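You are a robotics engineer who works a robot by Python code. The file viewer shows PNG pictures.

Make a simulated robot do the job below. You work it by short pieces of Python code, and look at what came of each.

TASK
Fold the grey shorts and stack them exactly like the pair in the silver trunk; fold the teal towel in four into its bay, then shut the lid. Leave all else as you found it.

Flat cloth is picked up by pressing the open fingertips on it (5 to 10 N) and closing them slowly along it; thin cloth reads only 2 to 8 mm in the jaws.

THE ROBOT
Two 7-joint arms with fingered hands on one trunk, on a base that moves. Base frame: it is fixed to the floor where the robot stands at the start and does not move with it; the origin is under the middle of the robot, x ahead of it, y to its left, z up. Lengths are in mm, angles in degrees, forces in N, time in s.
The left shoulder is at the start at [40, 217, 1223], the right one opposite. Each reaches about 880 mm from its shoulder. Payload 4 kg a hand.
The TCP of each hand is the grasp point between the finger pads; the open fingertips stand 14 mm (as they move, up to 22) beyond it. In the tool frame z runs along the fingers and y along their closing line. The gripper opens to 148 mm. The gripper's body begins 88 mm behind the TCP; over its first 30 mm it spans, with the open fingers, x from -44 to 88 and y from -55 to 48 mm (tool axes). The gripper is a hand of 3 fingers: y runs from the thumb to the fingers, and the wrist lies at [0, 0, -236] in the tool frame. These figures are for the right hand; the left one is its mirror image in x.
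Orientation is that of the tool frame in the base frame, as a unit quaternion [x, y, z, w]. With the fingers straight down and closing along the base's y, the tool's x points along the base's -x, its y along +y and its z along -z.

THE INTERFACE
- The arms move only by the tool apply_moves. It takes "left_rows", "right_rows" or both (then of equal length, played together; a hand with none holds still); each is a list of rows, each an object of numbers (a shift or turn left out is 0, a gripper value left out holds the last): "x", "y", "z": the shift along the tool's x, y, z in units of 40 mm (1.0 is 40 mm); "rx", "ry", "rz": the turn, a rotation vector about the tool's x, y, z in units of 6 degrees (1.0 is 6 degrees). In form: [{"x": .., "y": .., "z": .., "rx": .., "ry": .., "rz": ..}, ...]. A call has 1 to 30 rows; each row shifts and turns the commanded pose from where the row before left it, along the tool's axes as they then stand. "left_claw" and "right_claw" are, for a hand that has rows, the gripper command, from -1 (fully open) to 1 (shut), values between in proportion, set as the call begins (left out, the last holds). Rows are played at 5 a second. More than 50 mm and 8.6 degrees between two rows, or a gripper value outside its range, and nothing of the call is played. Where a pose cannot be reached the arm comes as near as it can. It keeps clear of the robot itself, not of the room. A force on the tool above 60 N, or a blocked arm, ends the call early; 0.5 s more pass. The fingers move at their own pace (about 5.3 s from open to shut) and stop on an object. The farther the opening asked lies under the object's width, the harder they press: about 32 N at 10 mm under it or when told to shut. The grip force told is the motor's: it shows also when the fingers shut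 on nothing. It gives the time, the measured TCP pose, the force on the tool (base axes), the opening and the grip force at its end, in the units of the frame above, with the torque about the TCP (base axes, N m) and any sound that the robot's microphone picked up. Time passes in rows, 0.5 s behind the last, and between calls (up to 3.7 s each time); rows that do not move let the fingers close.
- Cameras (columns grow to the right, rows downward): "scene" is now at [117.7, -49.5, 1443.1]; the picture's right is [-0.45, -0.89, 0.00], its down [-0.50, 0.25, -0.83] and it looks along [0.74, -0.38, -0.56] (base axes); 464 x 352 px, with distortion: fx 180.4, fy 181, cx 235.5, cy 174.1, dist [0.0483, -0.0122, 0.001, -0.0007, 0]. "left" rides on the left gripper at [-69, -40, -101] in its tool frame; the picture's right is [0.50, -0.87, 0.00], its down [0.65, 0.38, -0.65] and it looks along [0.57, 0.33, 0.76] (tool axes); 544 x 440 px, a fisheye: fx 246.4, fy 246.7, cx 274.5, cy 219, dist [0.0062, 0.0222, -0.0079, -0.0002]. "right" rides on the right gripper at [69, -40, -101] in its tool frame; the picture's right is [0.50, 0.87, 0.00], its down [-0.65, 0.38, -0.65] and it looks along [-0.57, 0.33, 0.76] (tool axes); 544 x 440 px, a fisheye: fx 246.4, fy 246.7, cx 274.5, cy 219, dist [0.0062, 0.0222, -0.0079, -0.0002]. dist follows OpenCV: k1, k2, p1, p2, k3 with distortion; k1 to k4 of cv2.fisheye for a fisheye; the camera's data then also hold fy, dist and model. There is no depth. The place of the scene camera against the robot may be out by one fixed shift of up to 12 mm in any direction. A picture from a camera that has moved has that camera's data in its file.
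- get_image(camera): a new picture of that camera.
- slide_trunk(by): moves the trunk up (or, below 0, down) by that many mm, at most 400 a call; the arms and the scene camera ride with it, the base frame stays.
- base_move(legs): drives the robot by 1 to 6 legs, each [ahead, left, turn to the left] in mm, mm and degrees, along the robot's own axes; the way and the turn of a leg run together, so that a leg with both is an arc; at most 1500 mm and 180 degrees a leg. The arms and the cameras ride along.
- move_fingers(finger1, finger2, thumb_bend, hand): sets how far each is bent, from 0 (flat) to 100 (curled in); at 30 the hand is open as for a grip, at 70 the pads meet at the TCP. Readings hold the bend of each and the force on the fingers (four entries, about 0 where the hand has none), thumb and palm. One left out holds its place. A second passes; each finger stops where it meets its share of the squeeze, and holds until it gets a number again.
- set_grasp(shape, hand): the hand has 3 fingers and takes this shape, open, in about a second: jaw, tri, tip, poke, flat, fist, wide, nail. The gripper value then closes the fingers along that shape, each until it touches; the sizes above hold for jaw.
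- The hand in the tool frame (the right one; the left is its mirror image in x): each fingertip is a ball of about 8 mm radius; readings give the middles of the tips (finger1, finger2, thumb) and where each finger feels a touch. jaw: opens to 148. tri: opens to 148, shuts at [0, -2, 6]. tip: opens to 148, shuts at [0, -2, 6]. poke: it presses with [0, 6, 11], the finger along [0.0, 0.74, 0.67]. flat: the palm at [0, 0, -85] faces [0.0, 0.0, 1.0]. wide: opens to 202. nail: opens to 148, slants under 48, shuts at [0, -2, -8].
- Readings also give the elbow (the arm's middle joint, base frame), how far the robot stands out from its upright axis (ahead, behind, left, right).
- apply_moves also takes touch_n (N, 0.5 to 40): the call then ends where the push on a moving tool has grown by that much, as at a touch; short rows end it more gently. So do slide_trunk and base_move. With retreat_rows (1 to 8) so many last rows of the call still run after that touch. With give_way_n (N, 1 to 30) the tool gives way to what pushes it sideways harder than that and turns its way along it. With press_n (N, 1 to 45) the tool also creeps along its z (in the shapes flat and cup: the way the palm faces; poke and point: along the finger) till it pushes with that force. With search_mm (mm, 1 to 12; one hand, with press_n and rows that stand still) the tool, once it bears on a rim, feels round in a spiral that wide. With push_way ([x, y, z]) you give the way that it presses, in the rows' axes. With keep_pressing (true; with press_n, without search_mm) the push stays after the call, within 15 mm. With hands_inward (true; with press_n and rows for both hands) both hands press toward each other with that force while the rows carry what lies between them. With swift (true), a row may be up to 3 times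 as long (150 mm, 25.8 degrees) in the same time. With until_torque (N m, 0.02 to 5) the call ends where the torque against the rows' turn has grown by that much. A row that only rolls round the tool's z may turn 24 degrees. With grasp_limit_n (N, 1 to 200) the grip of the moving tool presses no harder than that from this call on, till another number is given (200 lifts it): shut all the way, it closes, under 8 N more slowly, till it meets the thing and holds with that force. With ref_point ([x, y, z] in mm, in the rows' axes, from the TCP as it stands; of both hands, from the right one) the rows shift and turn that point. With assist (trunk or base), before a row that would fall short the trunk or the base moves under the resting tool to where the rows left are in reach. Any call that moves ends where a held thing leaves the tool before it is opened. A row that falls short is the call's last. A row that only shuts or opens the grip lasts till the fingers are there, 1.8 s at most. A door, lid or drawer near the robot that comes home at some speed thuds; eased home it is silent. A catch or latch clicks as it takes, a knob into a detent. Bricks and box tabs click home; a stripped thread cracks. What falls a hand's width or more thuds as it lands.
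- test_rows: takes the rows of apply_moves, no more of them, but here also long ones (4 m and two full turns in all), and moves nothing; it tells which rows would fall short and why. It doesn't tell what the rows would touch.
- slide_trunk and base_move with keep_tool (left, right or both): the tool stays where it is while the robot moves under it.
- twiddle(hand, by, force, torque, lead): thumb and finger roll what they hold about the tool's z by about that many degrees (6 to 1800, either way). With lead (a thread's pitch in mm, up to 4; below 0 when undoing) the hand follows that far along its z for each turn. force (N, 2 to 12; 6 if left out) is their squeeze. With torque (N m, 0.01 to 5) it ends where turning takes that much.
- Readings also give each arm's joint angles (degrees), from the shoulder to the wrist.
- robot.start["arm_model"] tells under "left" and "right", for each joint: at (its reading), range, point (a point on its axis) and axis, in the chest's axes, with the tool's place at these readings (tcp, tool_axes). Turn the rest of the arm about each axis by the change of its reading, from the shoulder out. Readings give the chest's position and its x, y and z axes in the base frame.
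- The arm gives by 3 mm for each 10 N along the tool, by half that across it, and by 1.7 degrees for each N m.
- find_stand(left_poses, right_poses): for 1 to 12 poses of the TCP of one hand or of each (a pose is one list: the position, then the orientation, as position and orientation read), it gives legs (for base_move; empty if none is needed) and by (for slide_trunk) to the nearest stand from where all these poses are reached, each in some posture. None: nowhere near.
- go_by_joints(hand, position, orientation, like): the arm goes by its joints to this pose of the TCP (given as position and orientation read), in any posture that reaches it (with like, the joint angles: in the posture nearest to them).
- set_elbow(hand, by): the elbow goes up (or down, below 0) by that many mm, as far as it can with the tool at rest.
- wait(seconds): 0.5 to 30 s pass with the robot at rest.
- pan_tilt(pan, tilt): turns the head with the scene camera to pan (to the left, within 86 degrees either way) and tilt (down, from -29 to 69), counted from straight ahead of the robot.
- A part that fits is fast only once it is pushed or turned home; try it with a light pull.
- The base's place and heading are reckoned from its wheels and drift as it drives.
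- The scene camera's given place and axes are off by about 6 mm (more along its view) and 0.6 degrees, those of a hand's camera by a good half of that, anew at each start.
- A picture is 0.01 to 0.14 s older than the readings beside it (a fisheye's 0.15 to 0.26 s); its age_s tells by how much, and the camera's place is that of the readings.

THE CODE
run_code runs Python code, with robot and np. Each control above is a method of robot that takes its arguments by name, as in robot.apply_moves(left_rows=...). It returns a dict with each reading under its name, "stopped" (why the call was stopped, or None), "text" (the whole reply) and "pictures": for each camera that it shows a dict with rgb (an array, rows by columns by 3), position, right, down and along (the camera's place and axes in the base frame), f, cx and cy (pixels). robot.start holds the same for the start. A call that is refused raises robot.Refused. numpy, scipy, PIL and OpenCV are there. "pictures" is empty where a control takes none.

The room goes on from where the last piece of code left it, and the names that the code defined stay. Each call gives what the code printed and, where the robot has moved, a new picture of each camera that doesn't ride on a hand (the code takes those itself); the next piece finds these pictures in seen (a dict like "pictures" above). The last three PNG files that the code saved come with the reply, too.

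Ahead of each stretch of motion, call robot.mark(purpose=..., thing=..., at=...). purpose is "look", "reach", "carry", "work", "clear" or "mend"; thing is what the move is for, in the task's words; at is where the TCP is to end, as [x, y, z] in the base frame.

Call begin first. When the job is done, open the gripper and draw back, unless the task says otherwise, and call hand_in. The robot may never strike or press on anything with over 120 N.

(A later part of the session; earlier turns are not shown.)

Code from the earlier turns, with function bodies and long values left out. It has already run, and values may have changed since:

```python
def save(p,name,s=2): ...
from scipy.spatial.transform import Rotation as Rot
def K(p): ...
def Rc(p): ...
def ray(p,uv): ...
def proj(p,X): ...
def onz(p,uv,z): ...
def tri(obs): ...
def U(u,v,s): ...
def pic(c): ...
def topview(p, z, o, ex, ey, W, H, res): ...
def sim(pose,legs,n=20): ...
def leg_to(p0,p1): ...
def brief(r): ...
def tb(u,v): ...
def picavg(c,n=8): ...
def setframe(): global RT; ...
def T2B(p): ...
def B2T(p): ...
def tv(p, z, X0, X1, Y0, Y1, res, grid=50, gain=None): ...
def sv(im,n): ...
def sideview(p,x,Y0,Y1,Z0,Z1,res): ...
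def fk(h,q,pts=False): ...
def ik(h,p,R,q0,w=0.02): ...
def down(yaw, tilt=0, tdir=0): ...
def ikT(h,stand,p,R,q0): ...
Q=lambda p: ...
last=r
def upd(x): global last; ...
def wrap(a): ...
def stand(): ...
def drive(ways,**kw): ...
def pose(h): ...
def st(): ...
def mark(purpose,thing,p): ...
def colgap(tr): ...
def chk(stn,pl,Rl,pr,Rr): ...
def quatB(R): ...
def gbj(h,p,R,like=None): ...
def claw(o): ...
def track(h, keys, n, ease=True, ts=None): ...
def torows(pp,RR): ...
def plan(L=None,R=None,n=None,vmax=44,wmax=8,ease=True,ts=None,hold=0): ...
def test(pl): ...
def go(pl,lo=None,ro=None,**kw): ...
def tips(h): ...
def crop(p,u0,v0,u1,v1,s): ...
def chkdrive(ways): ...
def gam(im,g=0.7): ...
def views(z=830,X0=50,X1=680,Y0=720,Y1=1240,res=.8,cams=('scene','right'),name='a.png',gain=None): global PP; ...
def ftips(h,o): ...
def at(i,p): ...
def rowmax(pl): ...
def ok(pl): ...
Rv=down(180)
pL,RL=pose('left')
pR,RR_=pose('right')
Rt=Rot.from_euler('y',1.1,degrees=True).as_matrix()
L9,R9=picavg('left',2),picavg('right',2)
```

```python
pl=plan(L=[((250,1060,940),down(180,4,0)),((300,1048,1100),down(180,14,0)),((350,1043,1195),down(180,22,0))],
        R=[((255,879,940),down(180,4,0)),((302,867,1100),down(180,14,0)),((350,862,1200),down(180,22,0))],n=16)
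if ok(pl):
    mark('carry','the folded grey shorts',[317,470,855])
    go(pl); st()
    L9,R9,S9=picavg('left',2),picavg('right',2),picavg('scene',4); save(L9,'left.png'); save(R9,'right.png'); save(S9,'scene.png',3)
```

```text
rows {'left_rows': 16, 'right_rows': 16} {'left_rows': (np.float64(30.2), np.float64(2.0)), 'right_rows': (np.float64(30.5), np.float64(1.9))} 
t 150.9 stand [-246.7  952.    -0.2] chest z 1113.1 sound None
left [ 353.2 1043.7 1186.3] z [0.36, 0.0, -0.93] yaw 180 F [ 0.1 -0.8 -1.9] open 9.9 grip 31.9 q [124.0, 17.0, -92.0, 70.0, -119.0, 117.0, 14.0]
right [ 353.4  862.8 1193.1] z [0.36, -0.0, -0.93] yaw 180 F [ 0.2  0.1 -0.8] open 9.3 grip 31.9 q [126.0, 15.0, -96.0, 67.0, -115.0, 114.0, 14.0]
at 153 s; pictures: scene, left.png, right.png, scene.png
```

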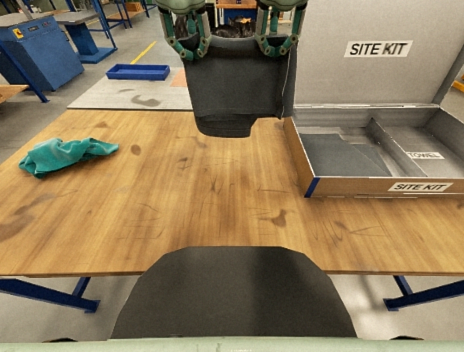

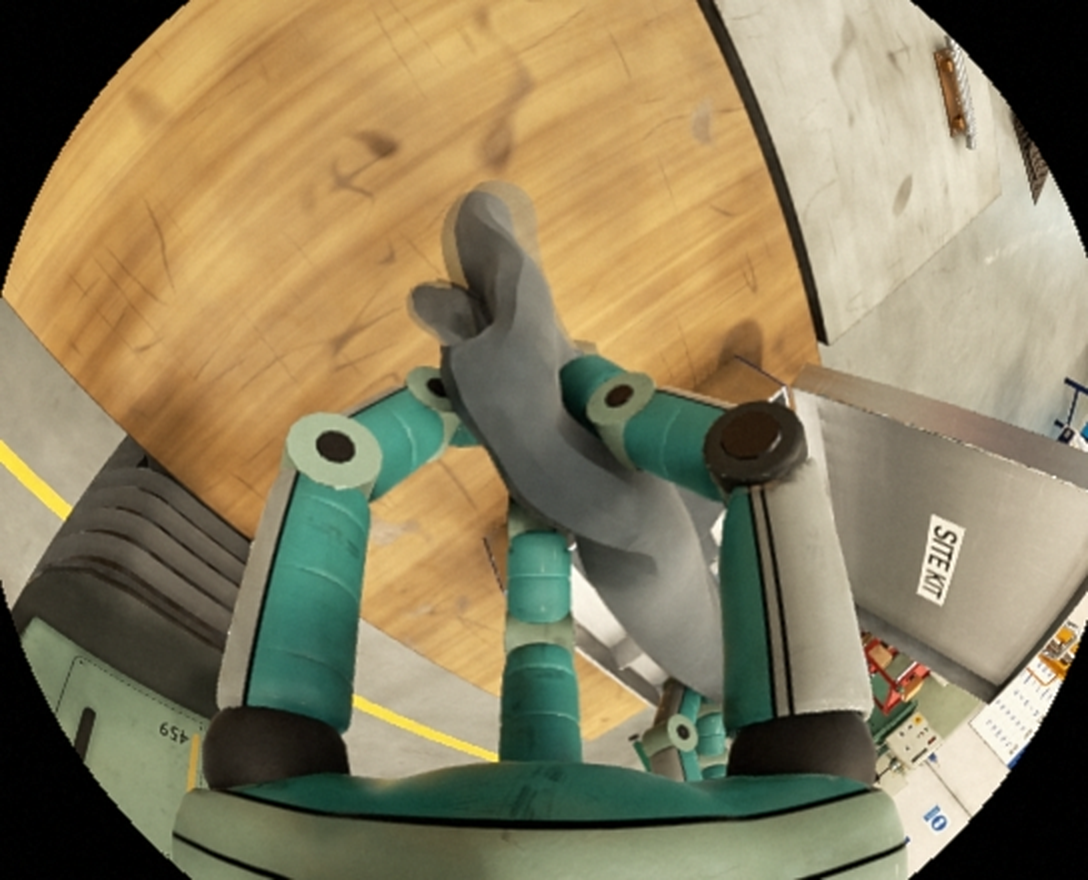

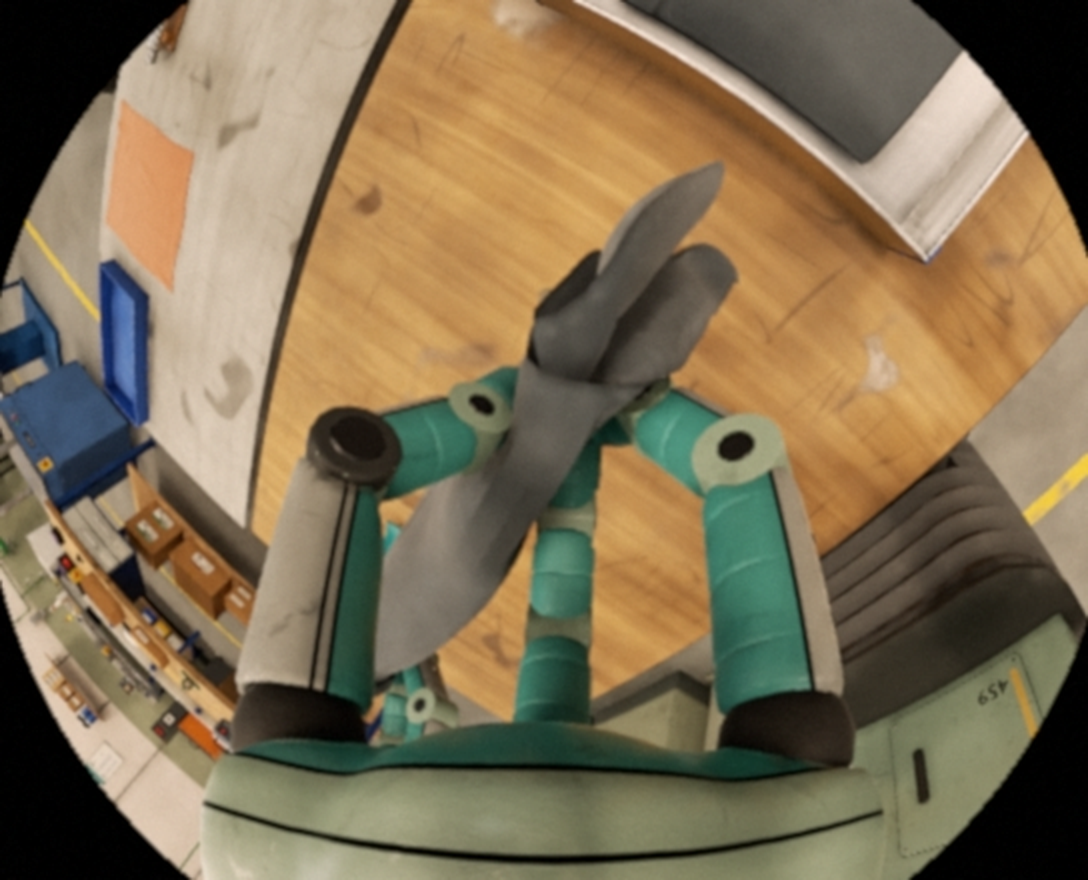

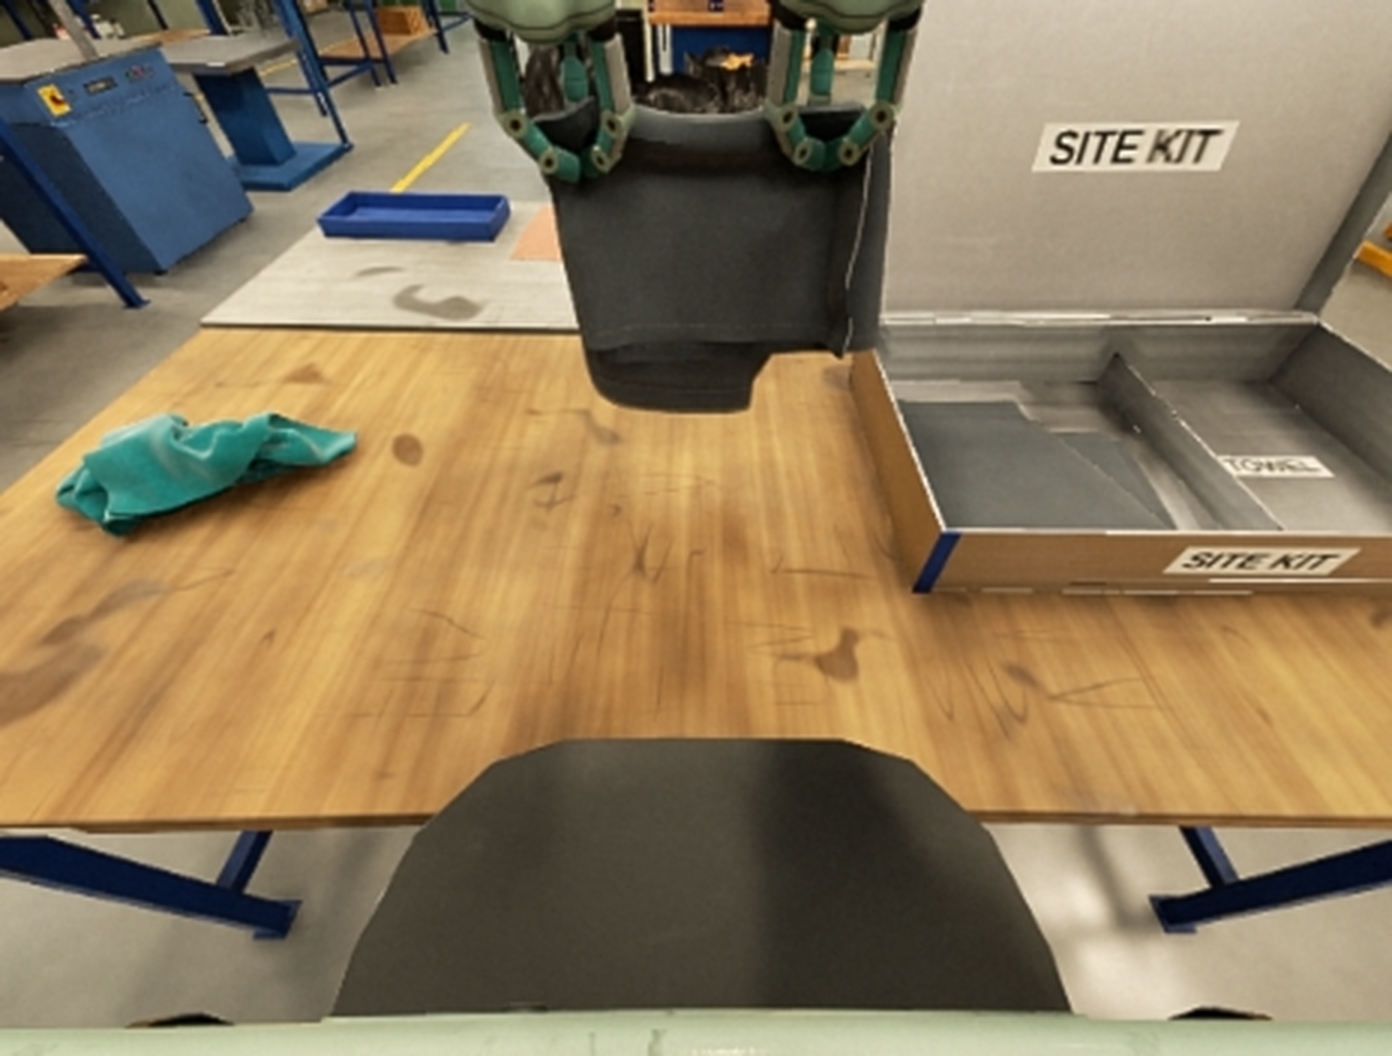

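```python
def onX(p,uv,X):
    d=ray(p,uv)@RT; c=B2T(p['position']); return c+d*(X-c[0])/d[0]
for uv in [(670,412),(600,398),(750,405),(583,350),(875,345)]: print(uv,onX(S9,U(*uv,3),365))
s=stand()
drive([(-250,s[1]-392,0)]); st()
S10,L10,R10=picavg('scene',8),picavg('left',4),picavg('right',4); save(S10,'scene.png',3)
sv(np.hstack([tv(p,834,180,660,320,760,.95,gain=(20,200)) for p in (S10,L10,R10)]),'a.png')
```

```text
(670, 412) [365.  990.  941.5]
(600, 398) [ 365.  1064.9  959.8]
(750, 405) [365.  901.6 950.7]
(583, 350) [ 365.  1073.2 1016.7]
(875, 345) [ 365.   781.5 1021.7]
legs [[-3.0, -392.0, 0.0]] max X -247.0
t 156.5 stand [-247.7  560.9    0.2] chest z 1113.1 sound None
left [ 352.9  655.8 1186.1] z [0.36, 0.01, -0.93] yaw 181 F [-0.4 -0.3 -0.7] open 9.9 grip 32.2 q [124.0, 17.0, -92.0, 70.0, -119.0, 117.0, 14.0]
right [ 354.2  474.9 1192.7] z [0.36, 0.0, -0.93] yaw 180 F [ 0.8 -0.2 -0.4] open 9.3 grip 32.1 q [126.0, 15.0, -96.0, 67.0, -115.0, 114.0, 14.0]
at 158 s; pictures: scene, scene.png, a.png
```

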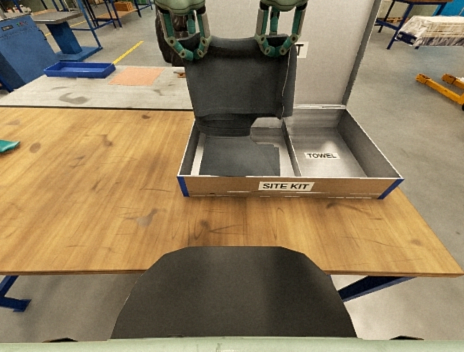

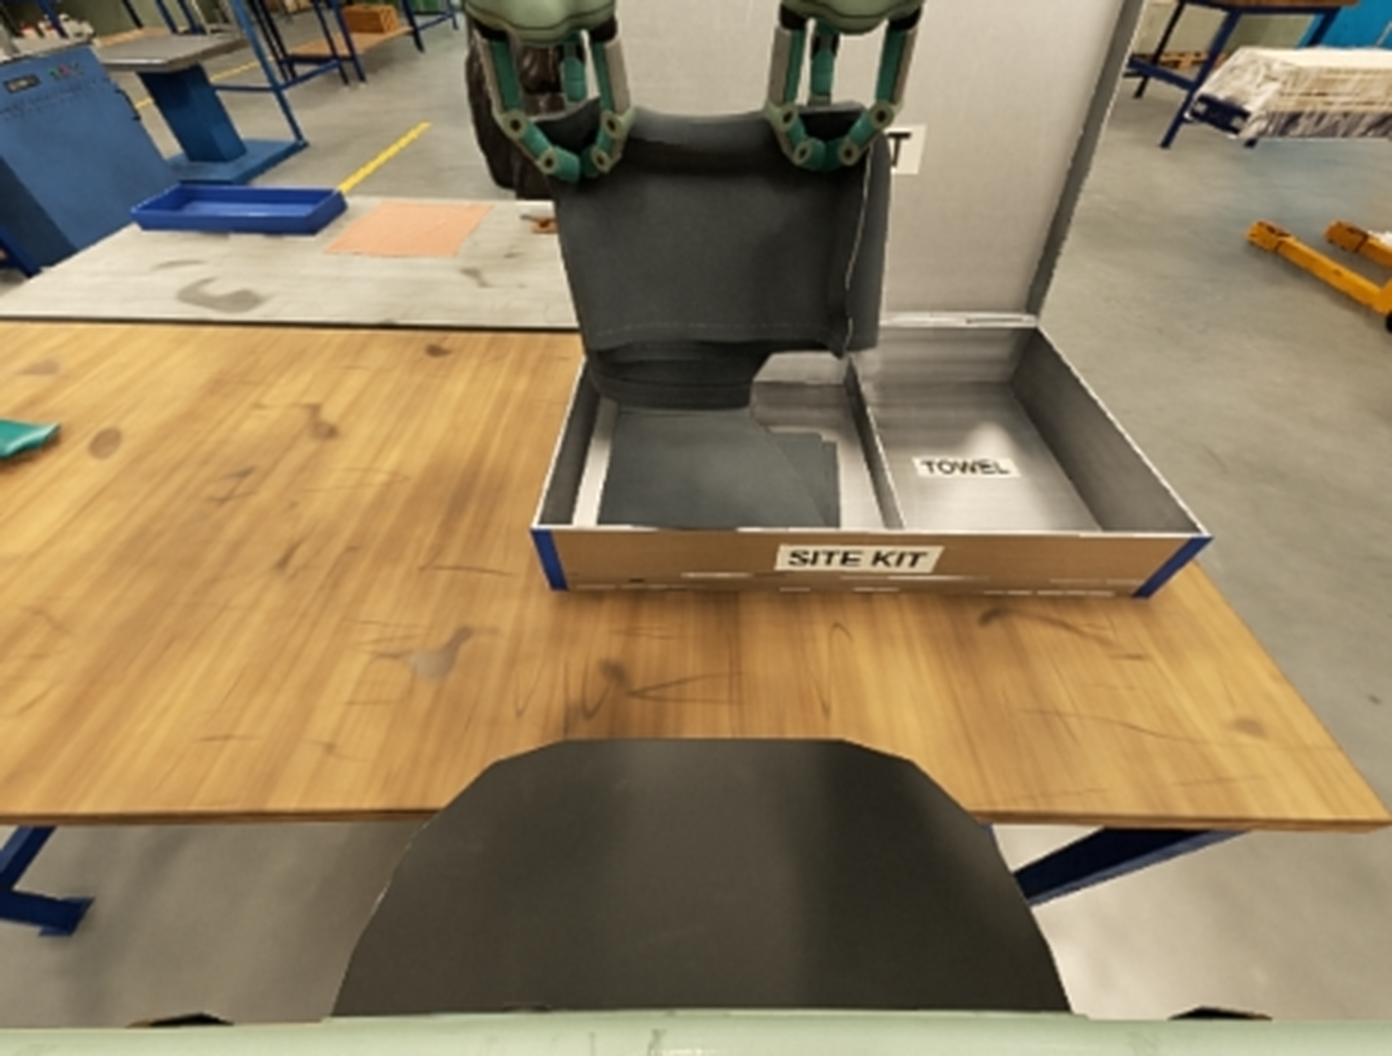

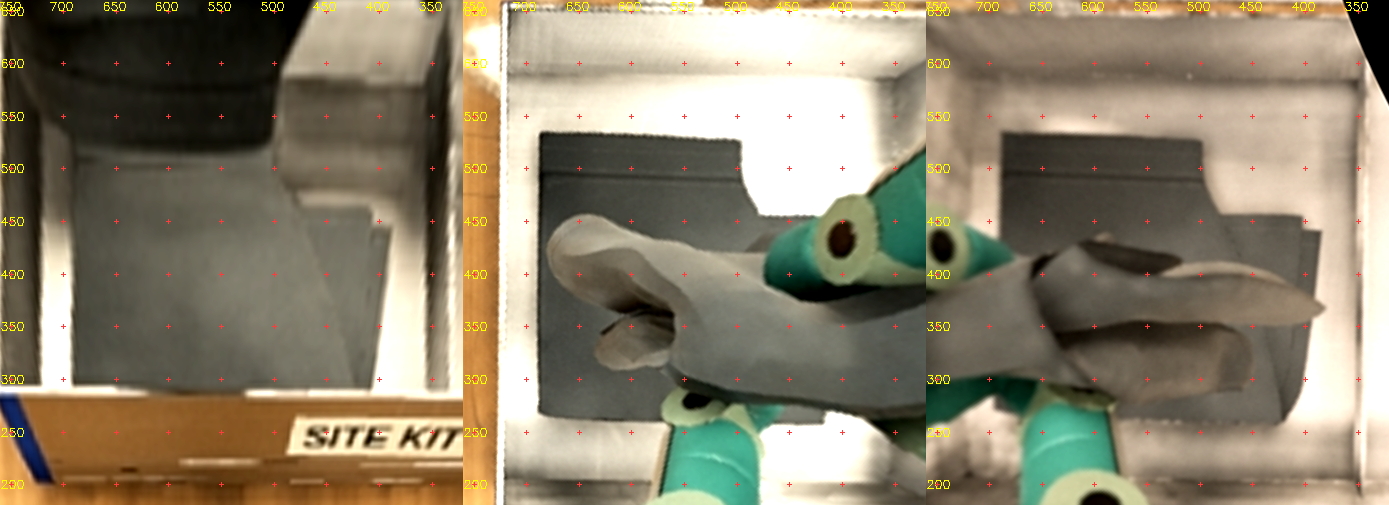

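```python
R28=down(180,28,0)
pl=plan(L=[((440,655,1165),down(180,26,0)),((492,655,1100),R28),((492,655,1062),R28)],R=[((440,474,1172),down(180,26,0)),((490,474,1108),R28),((490,474,1070),R28)],n=12)
if ok(pl):
    go(pl); st()
    S11,L11,R11=picavg('scene',6),picavg('left',4),picavg('right',4); save(S11,'scene.png',3)
    sv(np.hstack([tv(p,838,280,660,320,760,.65,gain=(20,200)) for p in (L11,R11)]),'a.png')
```

```text
rows {'left_rows': 12, 'right_rows': 12} {'left_rows': (np.float64(24.6), np.float64(1.1)), 'right_rows': (np.float64(24.1), np.float64(1.1))} 
t 161.9 stand [-247.7  561.     0.2] chest z 1113.1 sound None
left [ 491.7  655.3 1062.1] z [0.47, -0.0, -0.88] yaw 180 F [-0.5 -0.2 -0.8] open 10.1 grip 32.3 q [107.0, 9.0, -93.0, 48.0, -123.0, 94.0, 11.0]
right [ 489.9  474.7 1069.8] z [0.47, 0.0, -0.88] yaw 180 F [ 0.4  0.  -0.2] open 9.3 grip 31.7 q [109.0, 8.0, -97.0, 46.0, -119.0, 93.0, 12.0]
at 163 s; pictures: scene, scene.png, a.png
```

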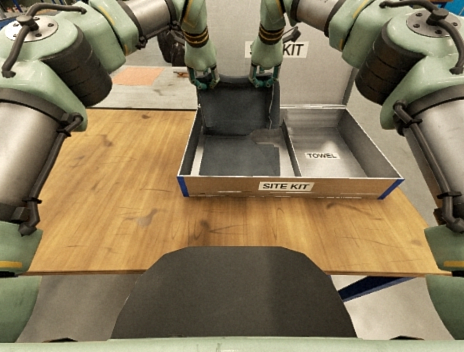

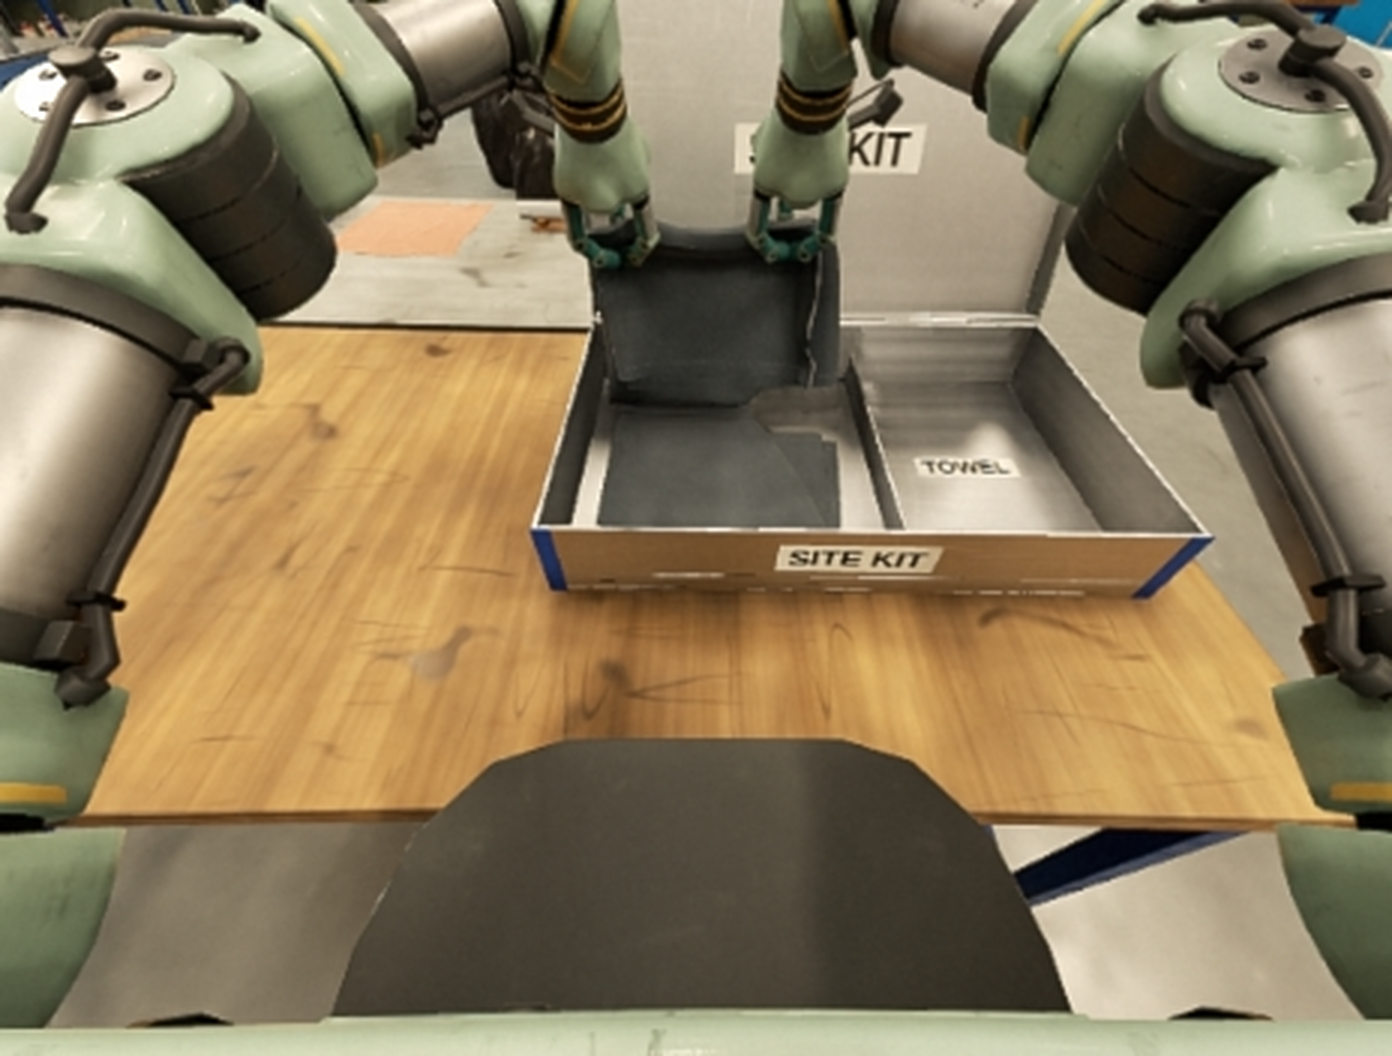

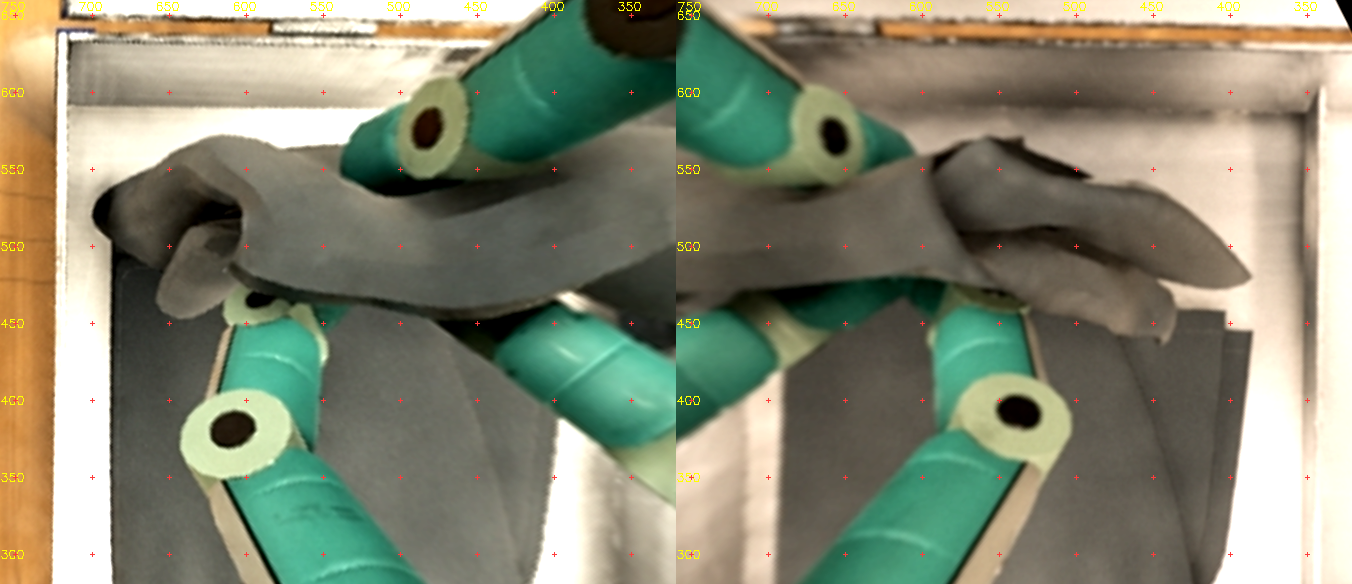

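```python
sv(gam(crop(S11,180,70,300,185,8),.6),'a.png')
sv(gam(tv(S11,836,380,640,330,750,.4),.6),'b.png')
sv(np.hstack([gam(crop(L11,170,60,370,290,3),.7),gam(crop(R11,190,50,390,280,3),.7)]),'c.png')
```

```text
at 163 s; pictures: a.png, b.png, c.png
```

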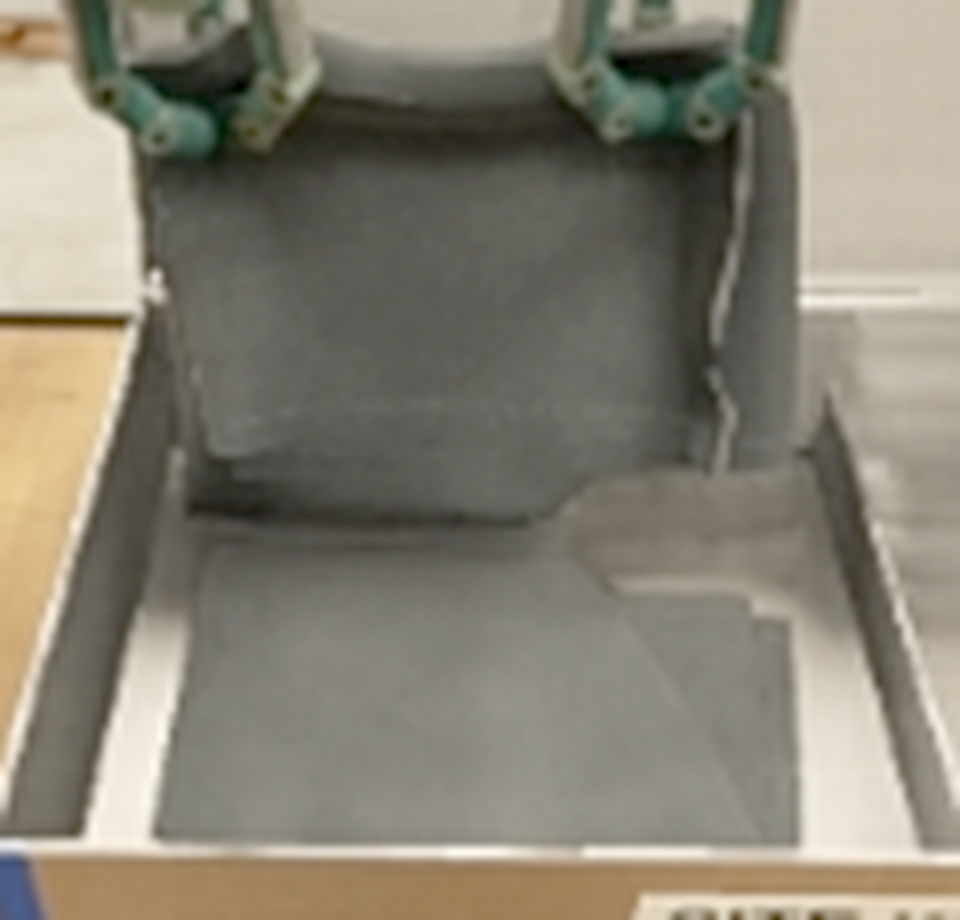

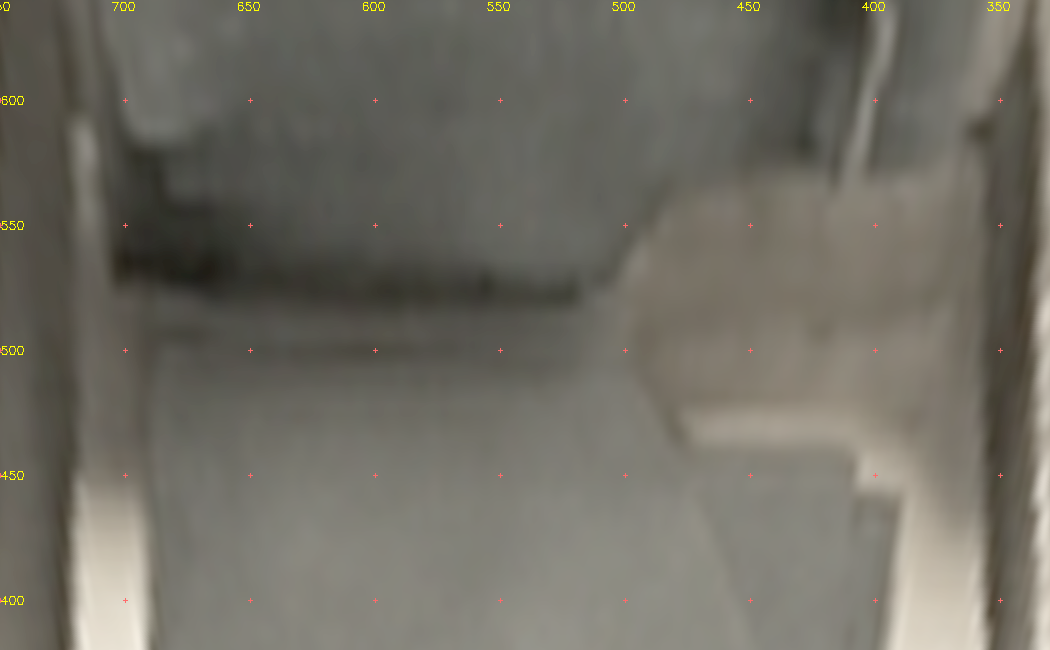

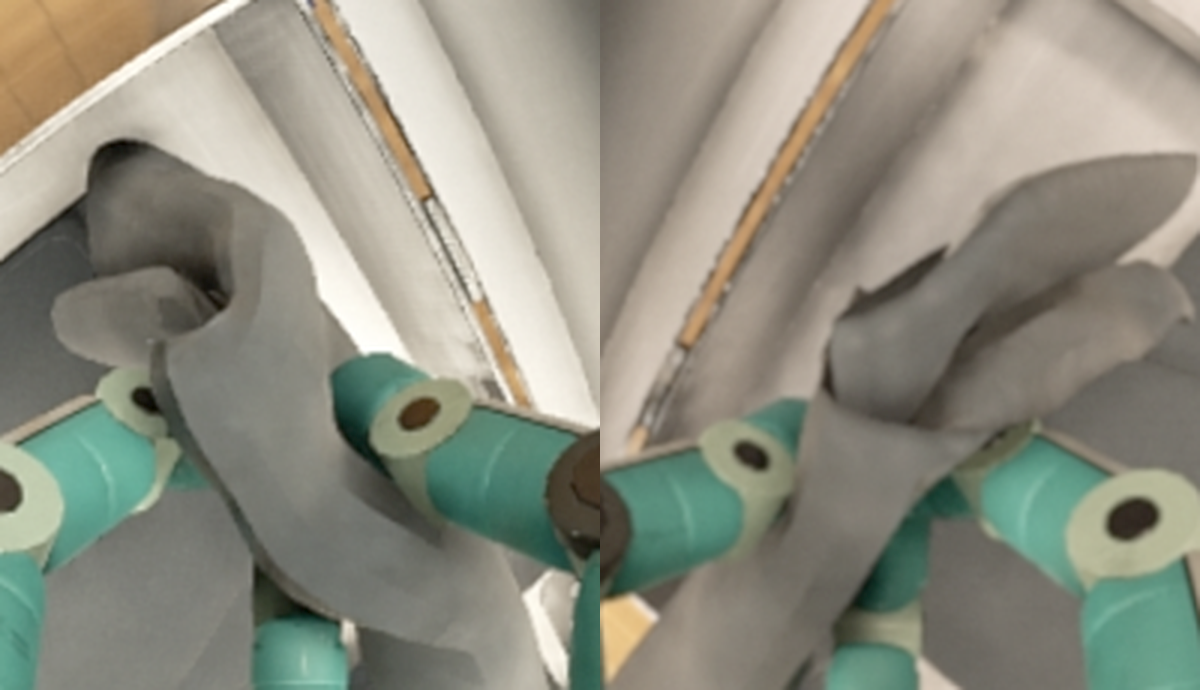

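```python
Lk=[((468,653,1048),R28),((447,651,1008),R28),((418,650,965),R28),((362,650,905),R28),((318,650,868),R28),((308,650,859),R28)]
Rk=[((464,472,1056),R28),((442,470,1014),R28),((411,469,969),R28),((350,469,907),R28),((304,469,868),R28),((294,469,859),R28)]
pl=plan(L=Lk[:3],R=Rk[:3],n=9)
if ok(pl):
    go(pl); st()
    S11,L11,R11=picavg('scene',6),picavg('left',4),picavg('right',4)
    sv(gam(crop(S11,170,70,310,195,7),.6),'b.png')
    sv(np.hstack([tv(p,838,280,660,320,760,.65,gain=(20,200)) for p in (L11,R11)]),'a.png')
```

```text
rows {'left_rows': 9, 'right_rows': 9} {'left_rows': (np.float64(18.3), np.float64(0.0)), 'right_rows': (np.float64(19.5), np.float64(0.1))} 
t 165.8 stand [-247.7  561.     0.2] chest z 1113.2 sound None
left [417.4 650.4 965.1] z [0.47, -0.0, -0.88] yaw 180 F [-0.6 -0.2 -0.6] open 10.1 grip 32.0 q [99.0, 21.0, -94.0, 83.0, -134.0, 92.0, 37.0]
right [411.8 469.1 969.7] z [0.47, -0.0, -0.88] yaw 180 F [ 0.6 -0.   1. ] open 9.3 grip 31.9 q [103.0, 22.0, -99.0, 85.0, -130.0, 89.0, 40.0]
at 166 s; pictures: scene, b.png, a.png
```

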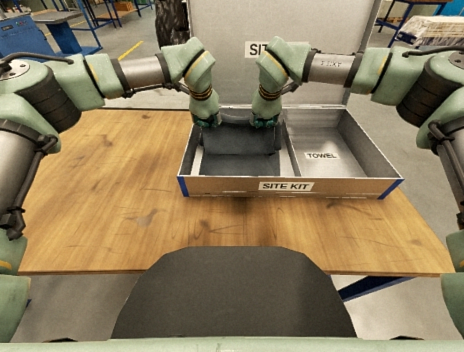

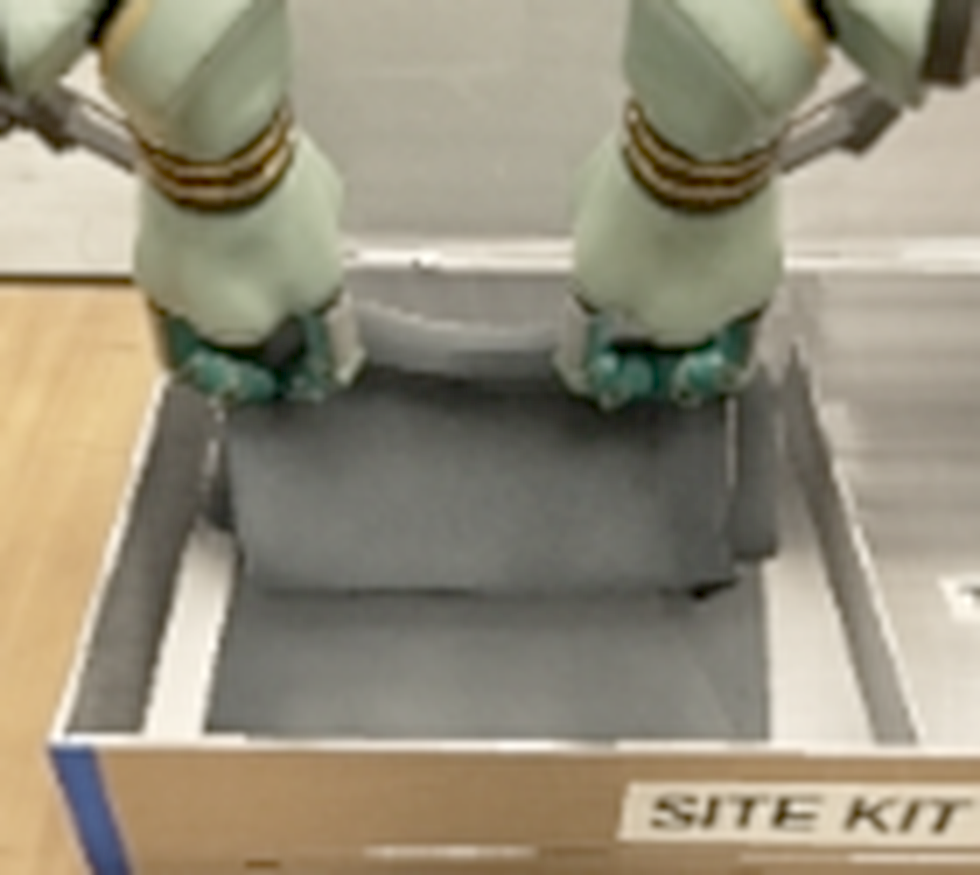

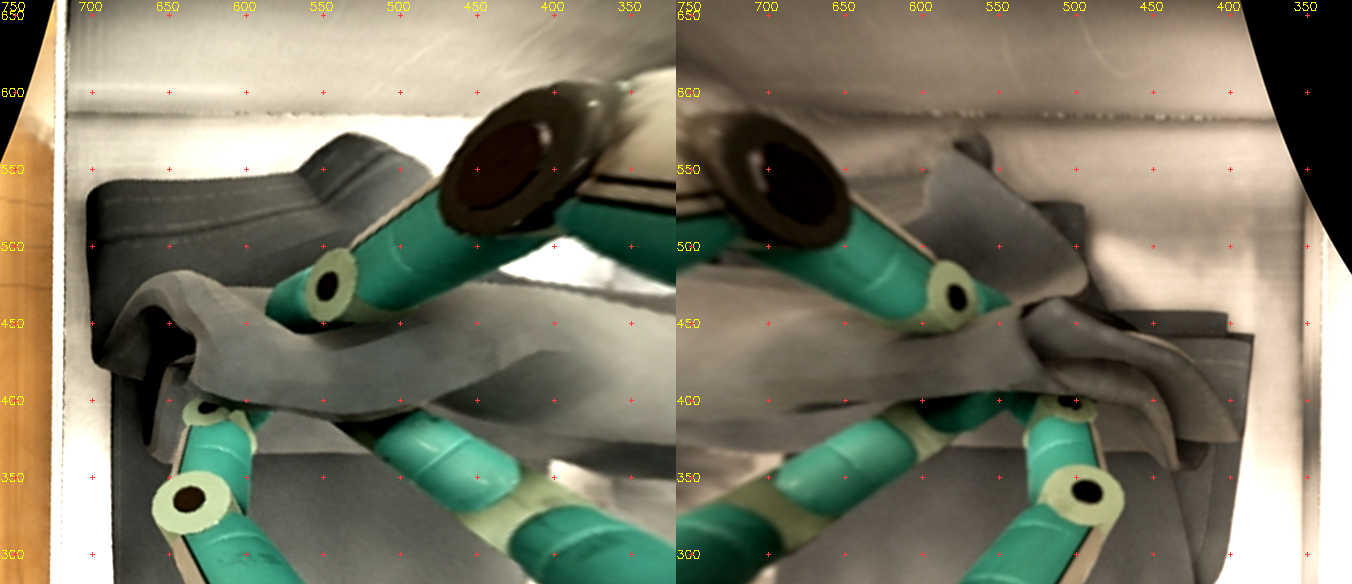

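```python
R38=down(180,38,0)
Lk=[((440,650,1030),down(180,31,0)),((500,647,1098),down(180,36,0)),((532,646,1088),R38),((530,646,1060),R38),((500,646,1043),R38),((468,646,1012),R38),((448,646,986),R38)]
Rk=[(np.array(p)+[-3,-181,7],R) for p,R in Lk]
pl=plan(L=Lk,R=Rk,n=24)
if ok(pl):
    mark('mend','the legs of the folded grey shorts',Lk[-1][0])
    go(pl); st()
    S11,L11,R11=picavg('scene',6),picavg('left',4),picavg('right',4)
    sv(gam(crop(S11,170,70,310,195,7),.6),'b.png')
    sv(np.hstack([tv(p,838,280,660,320,760,.65,gain=(20,200)) for p in (L11,R11)]),'a.png')
```

```text
rows {'left_rows': 24, 'right_rows': 24} {'left_rows': (np.float64(21.4), np.float64(1.1)), 'right_rows': (np.float64(21.9), np.float64(1.1))} 
t 171.1 stand [-247.7  561.     0.2] chest z 1113.3 sound None
left [448.4 646.2 986.2] z [0.62, 0.0, -0.79] yaw 180 F [-0.2  0.5 -0.6] open 10.4 grip 32.1 q [100.0, 21.0, -95.0, 83.0, -141.0, 87.0, 42.0]
right [444.9 465.4 992.8] z [0.62, 0.0, -0.79] yaw 180 F [ 0.9 -0.3  0.8] open 9.0 grip 31.3 q [103.0, 22.0, -98.0, 85.0, -138.0, 84.0, 45.0]
at 171 s; pictures: scene, b.png, a.png
```

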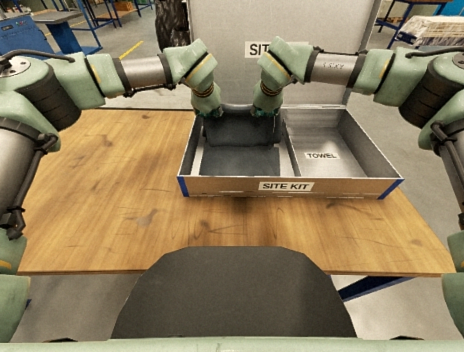

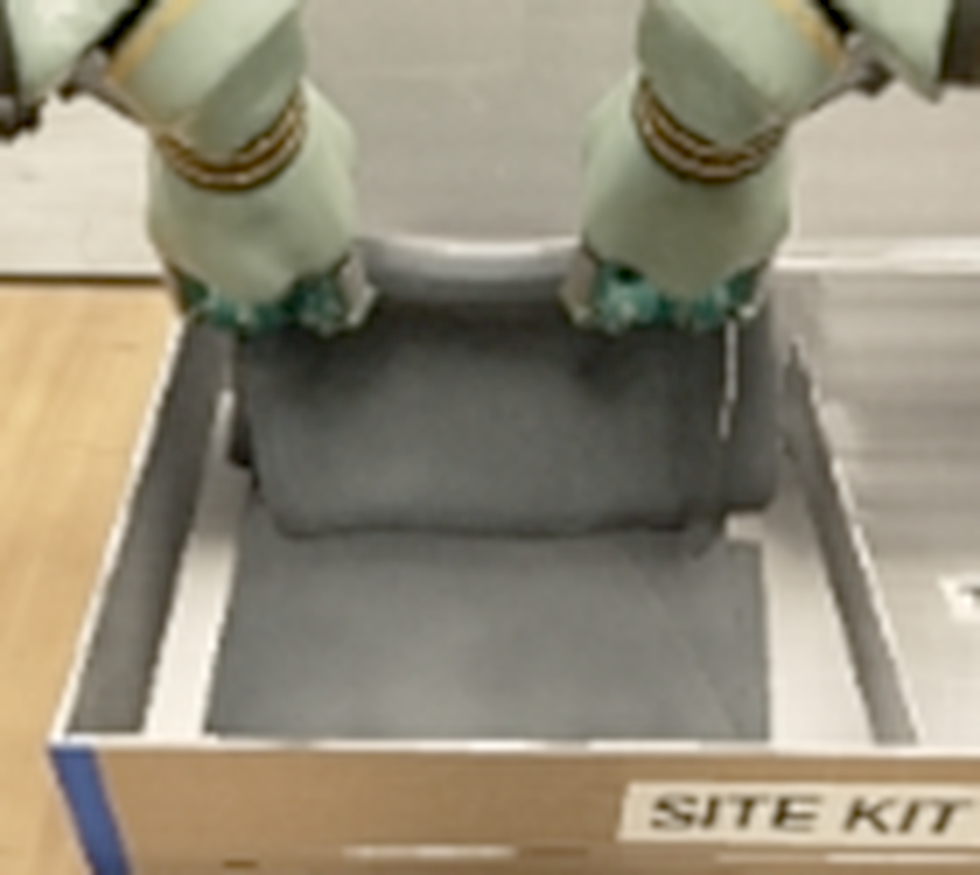

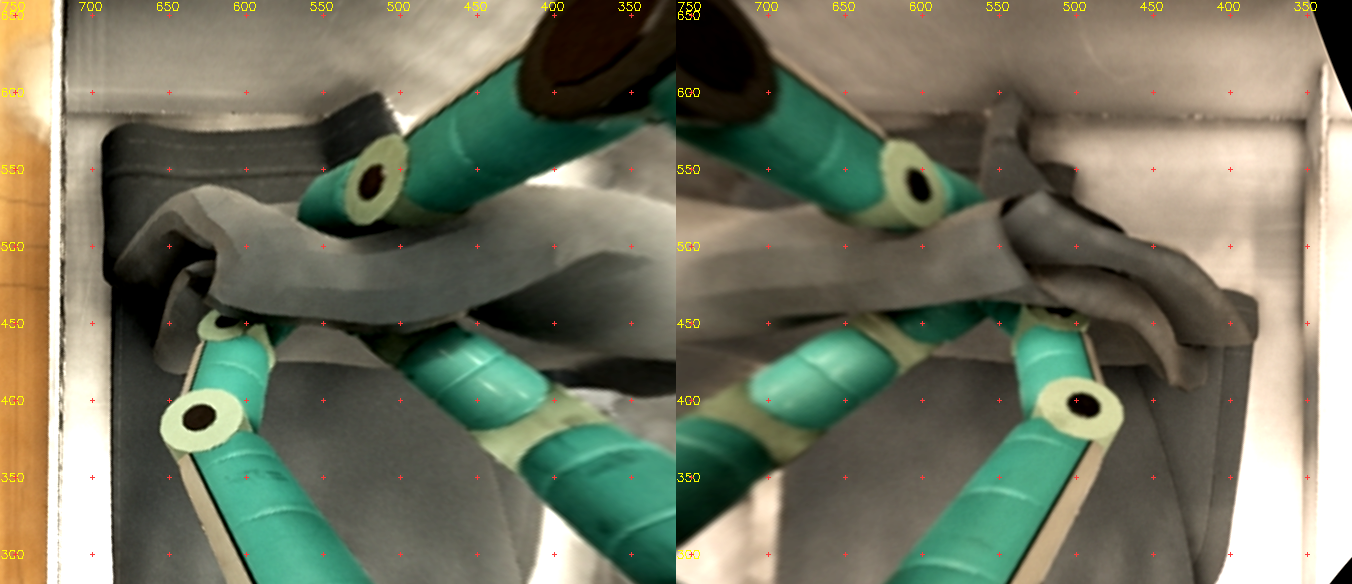

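```python
Lk=[((443,646,968),R38),((412,646,961),down(180,37,0)),((375,646,947),down(180,35,0)),((342,646,920),down(180,32,0)),((318,646,888),down(180,29,0)),((309,646,862),down(180,27,0))]
Rk=[((439,465,974),R38),((406,465,967),down(180,37,0)),((366,465,952),down(180,35,0)),((331,465,923),down(180,32,0)),((305,465,889),down(180,29,0)),((296,465,862),down(180,27,0))]
pl=plan(L=Lk,R=Rk,n=15)
if ok(pl):
    mark('carry','the folded grey shorts',Rk[-1][0])
    go(pl); st()
    S11,L11,R11=picavg('scene',6),picavg('left',4),picavg('right',4)
    save(L11,'left.png'); save(R11,'right.png')
    sv(np.hstack([tv(p,845,180,660,320,760,.95,gain=(20,200)) for p in (S11,L11,R11)]),'a.png')
```

```text
rows {'left_rows': 15, 'right_rows': 15} {'left_rows': (np.float64(17.1), np.float64(1.2)), 'right_rows': (np.float64(18.2), np.float64(1.2))} 
t 174.7 stand [-247.7  561.     0.2] chest z 1113.4 sound None
left [307.3 645.1 865.1] z [0.45, -0.0, -0.89] yaw 180 F [-1.8  0.4  5.7] open 10.4 grip 32.2 q [92.0, 27.0, -100.0, 110.0, -147.0, 94.0, 59.0]
right [295.2 465.3 864. ] z [0.46, -0.0, -0.89] yaw 180 F [0.7 0.1 4.1] open 9.3 grip 31.9 q [94.0, 28.0, -103.0, 113.0, -147.0, 93.0, 64.0]
at 175 s; pictures: scene, left.png, right.png, a.png
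```

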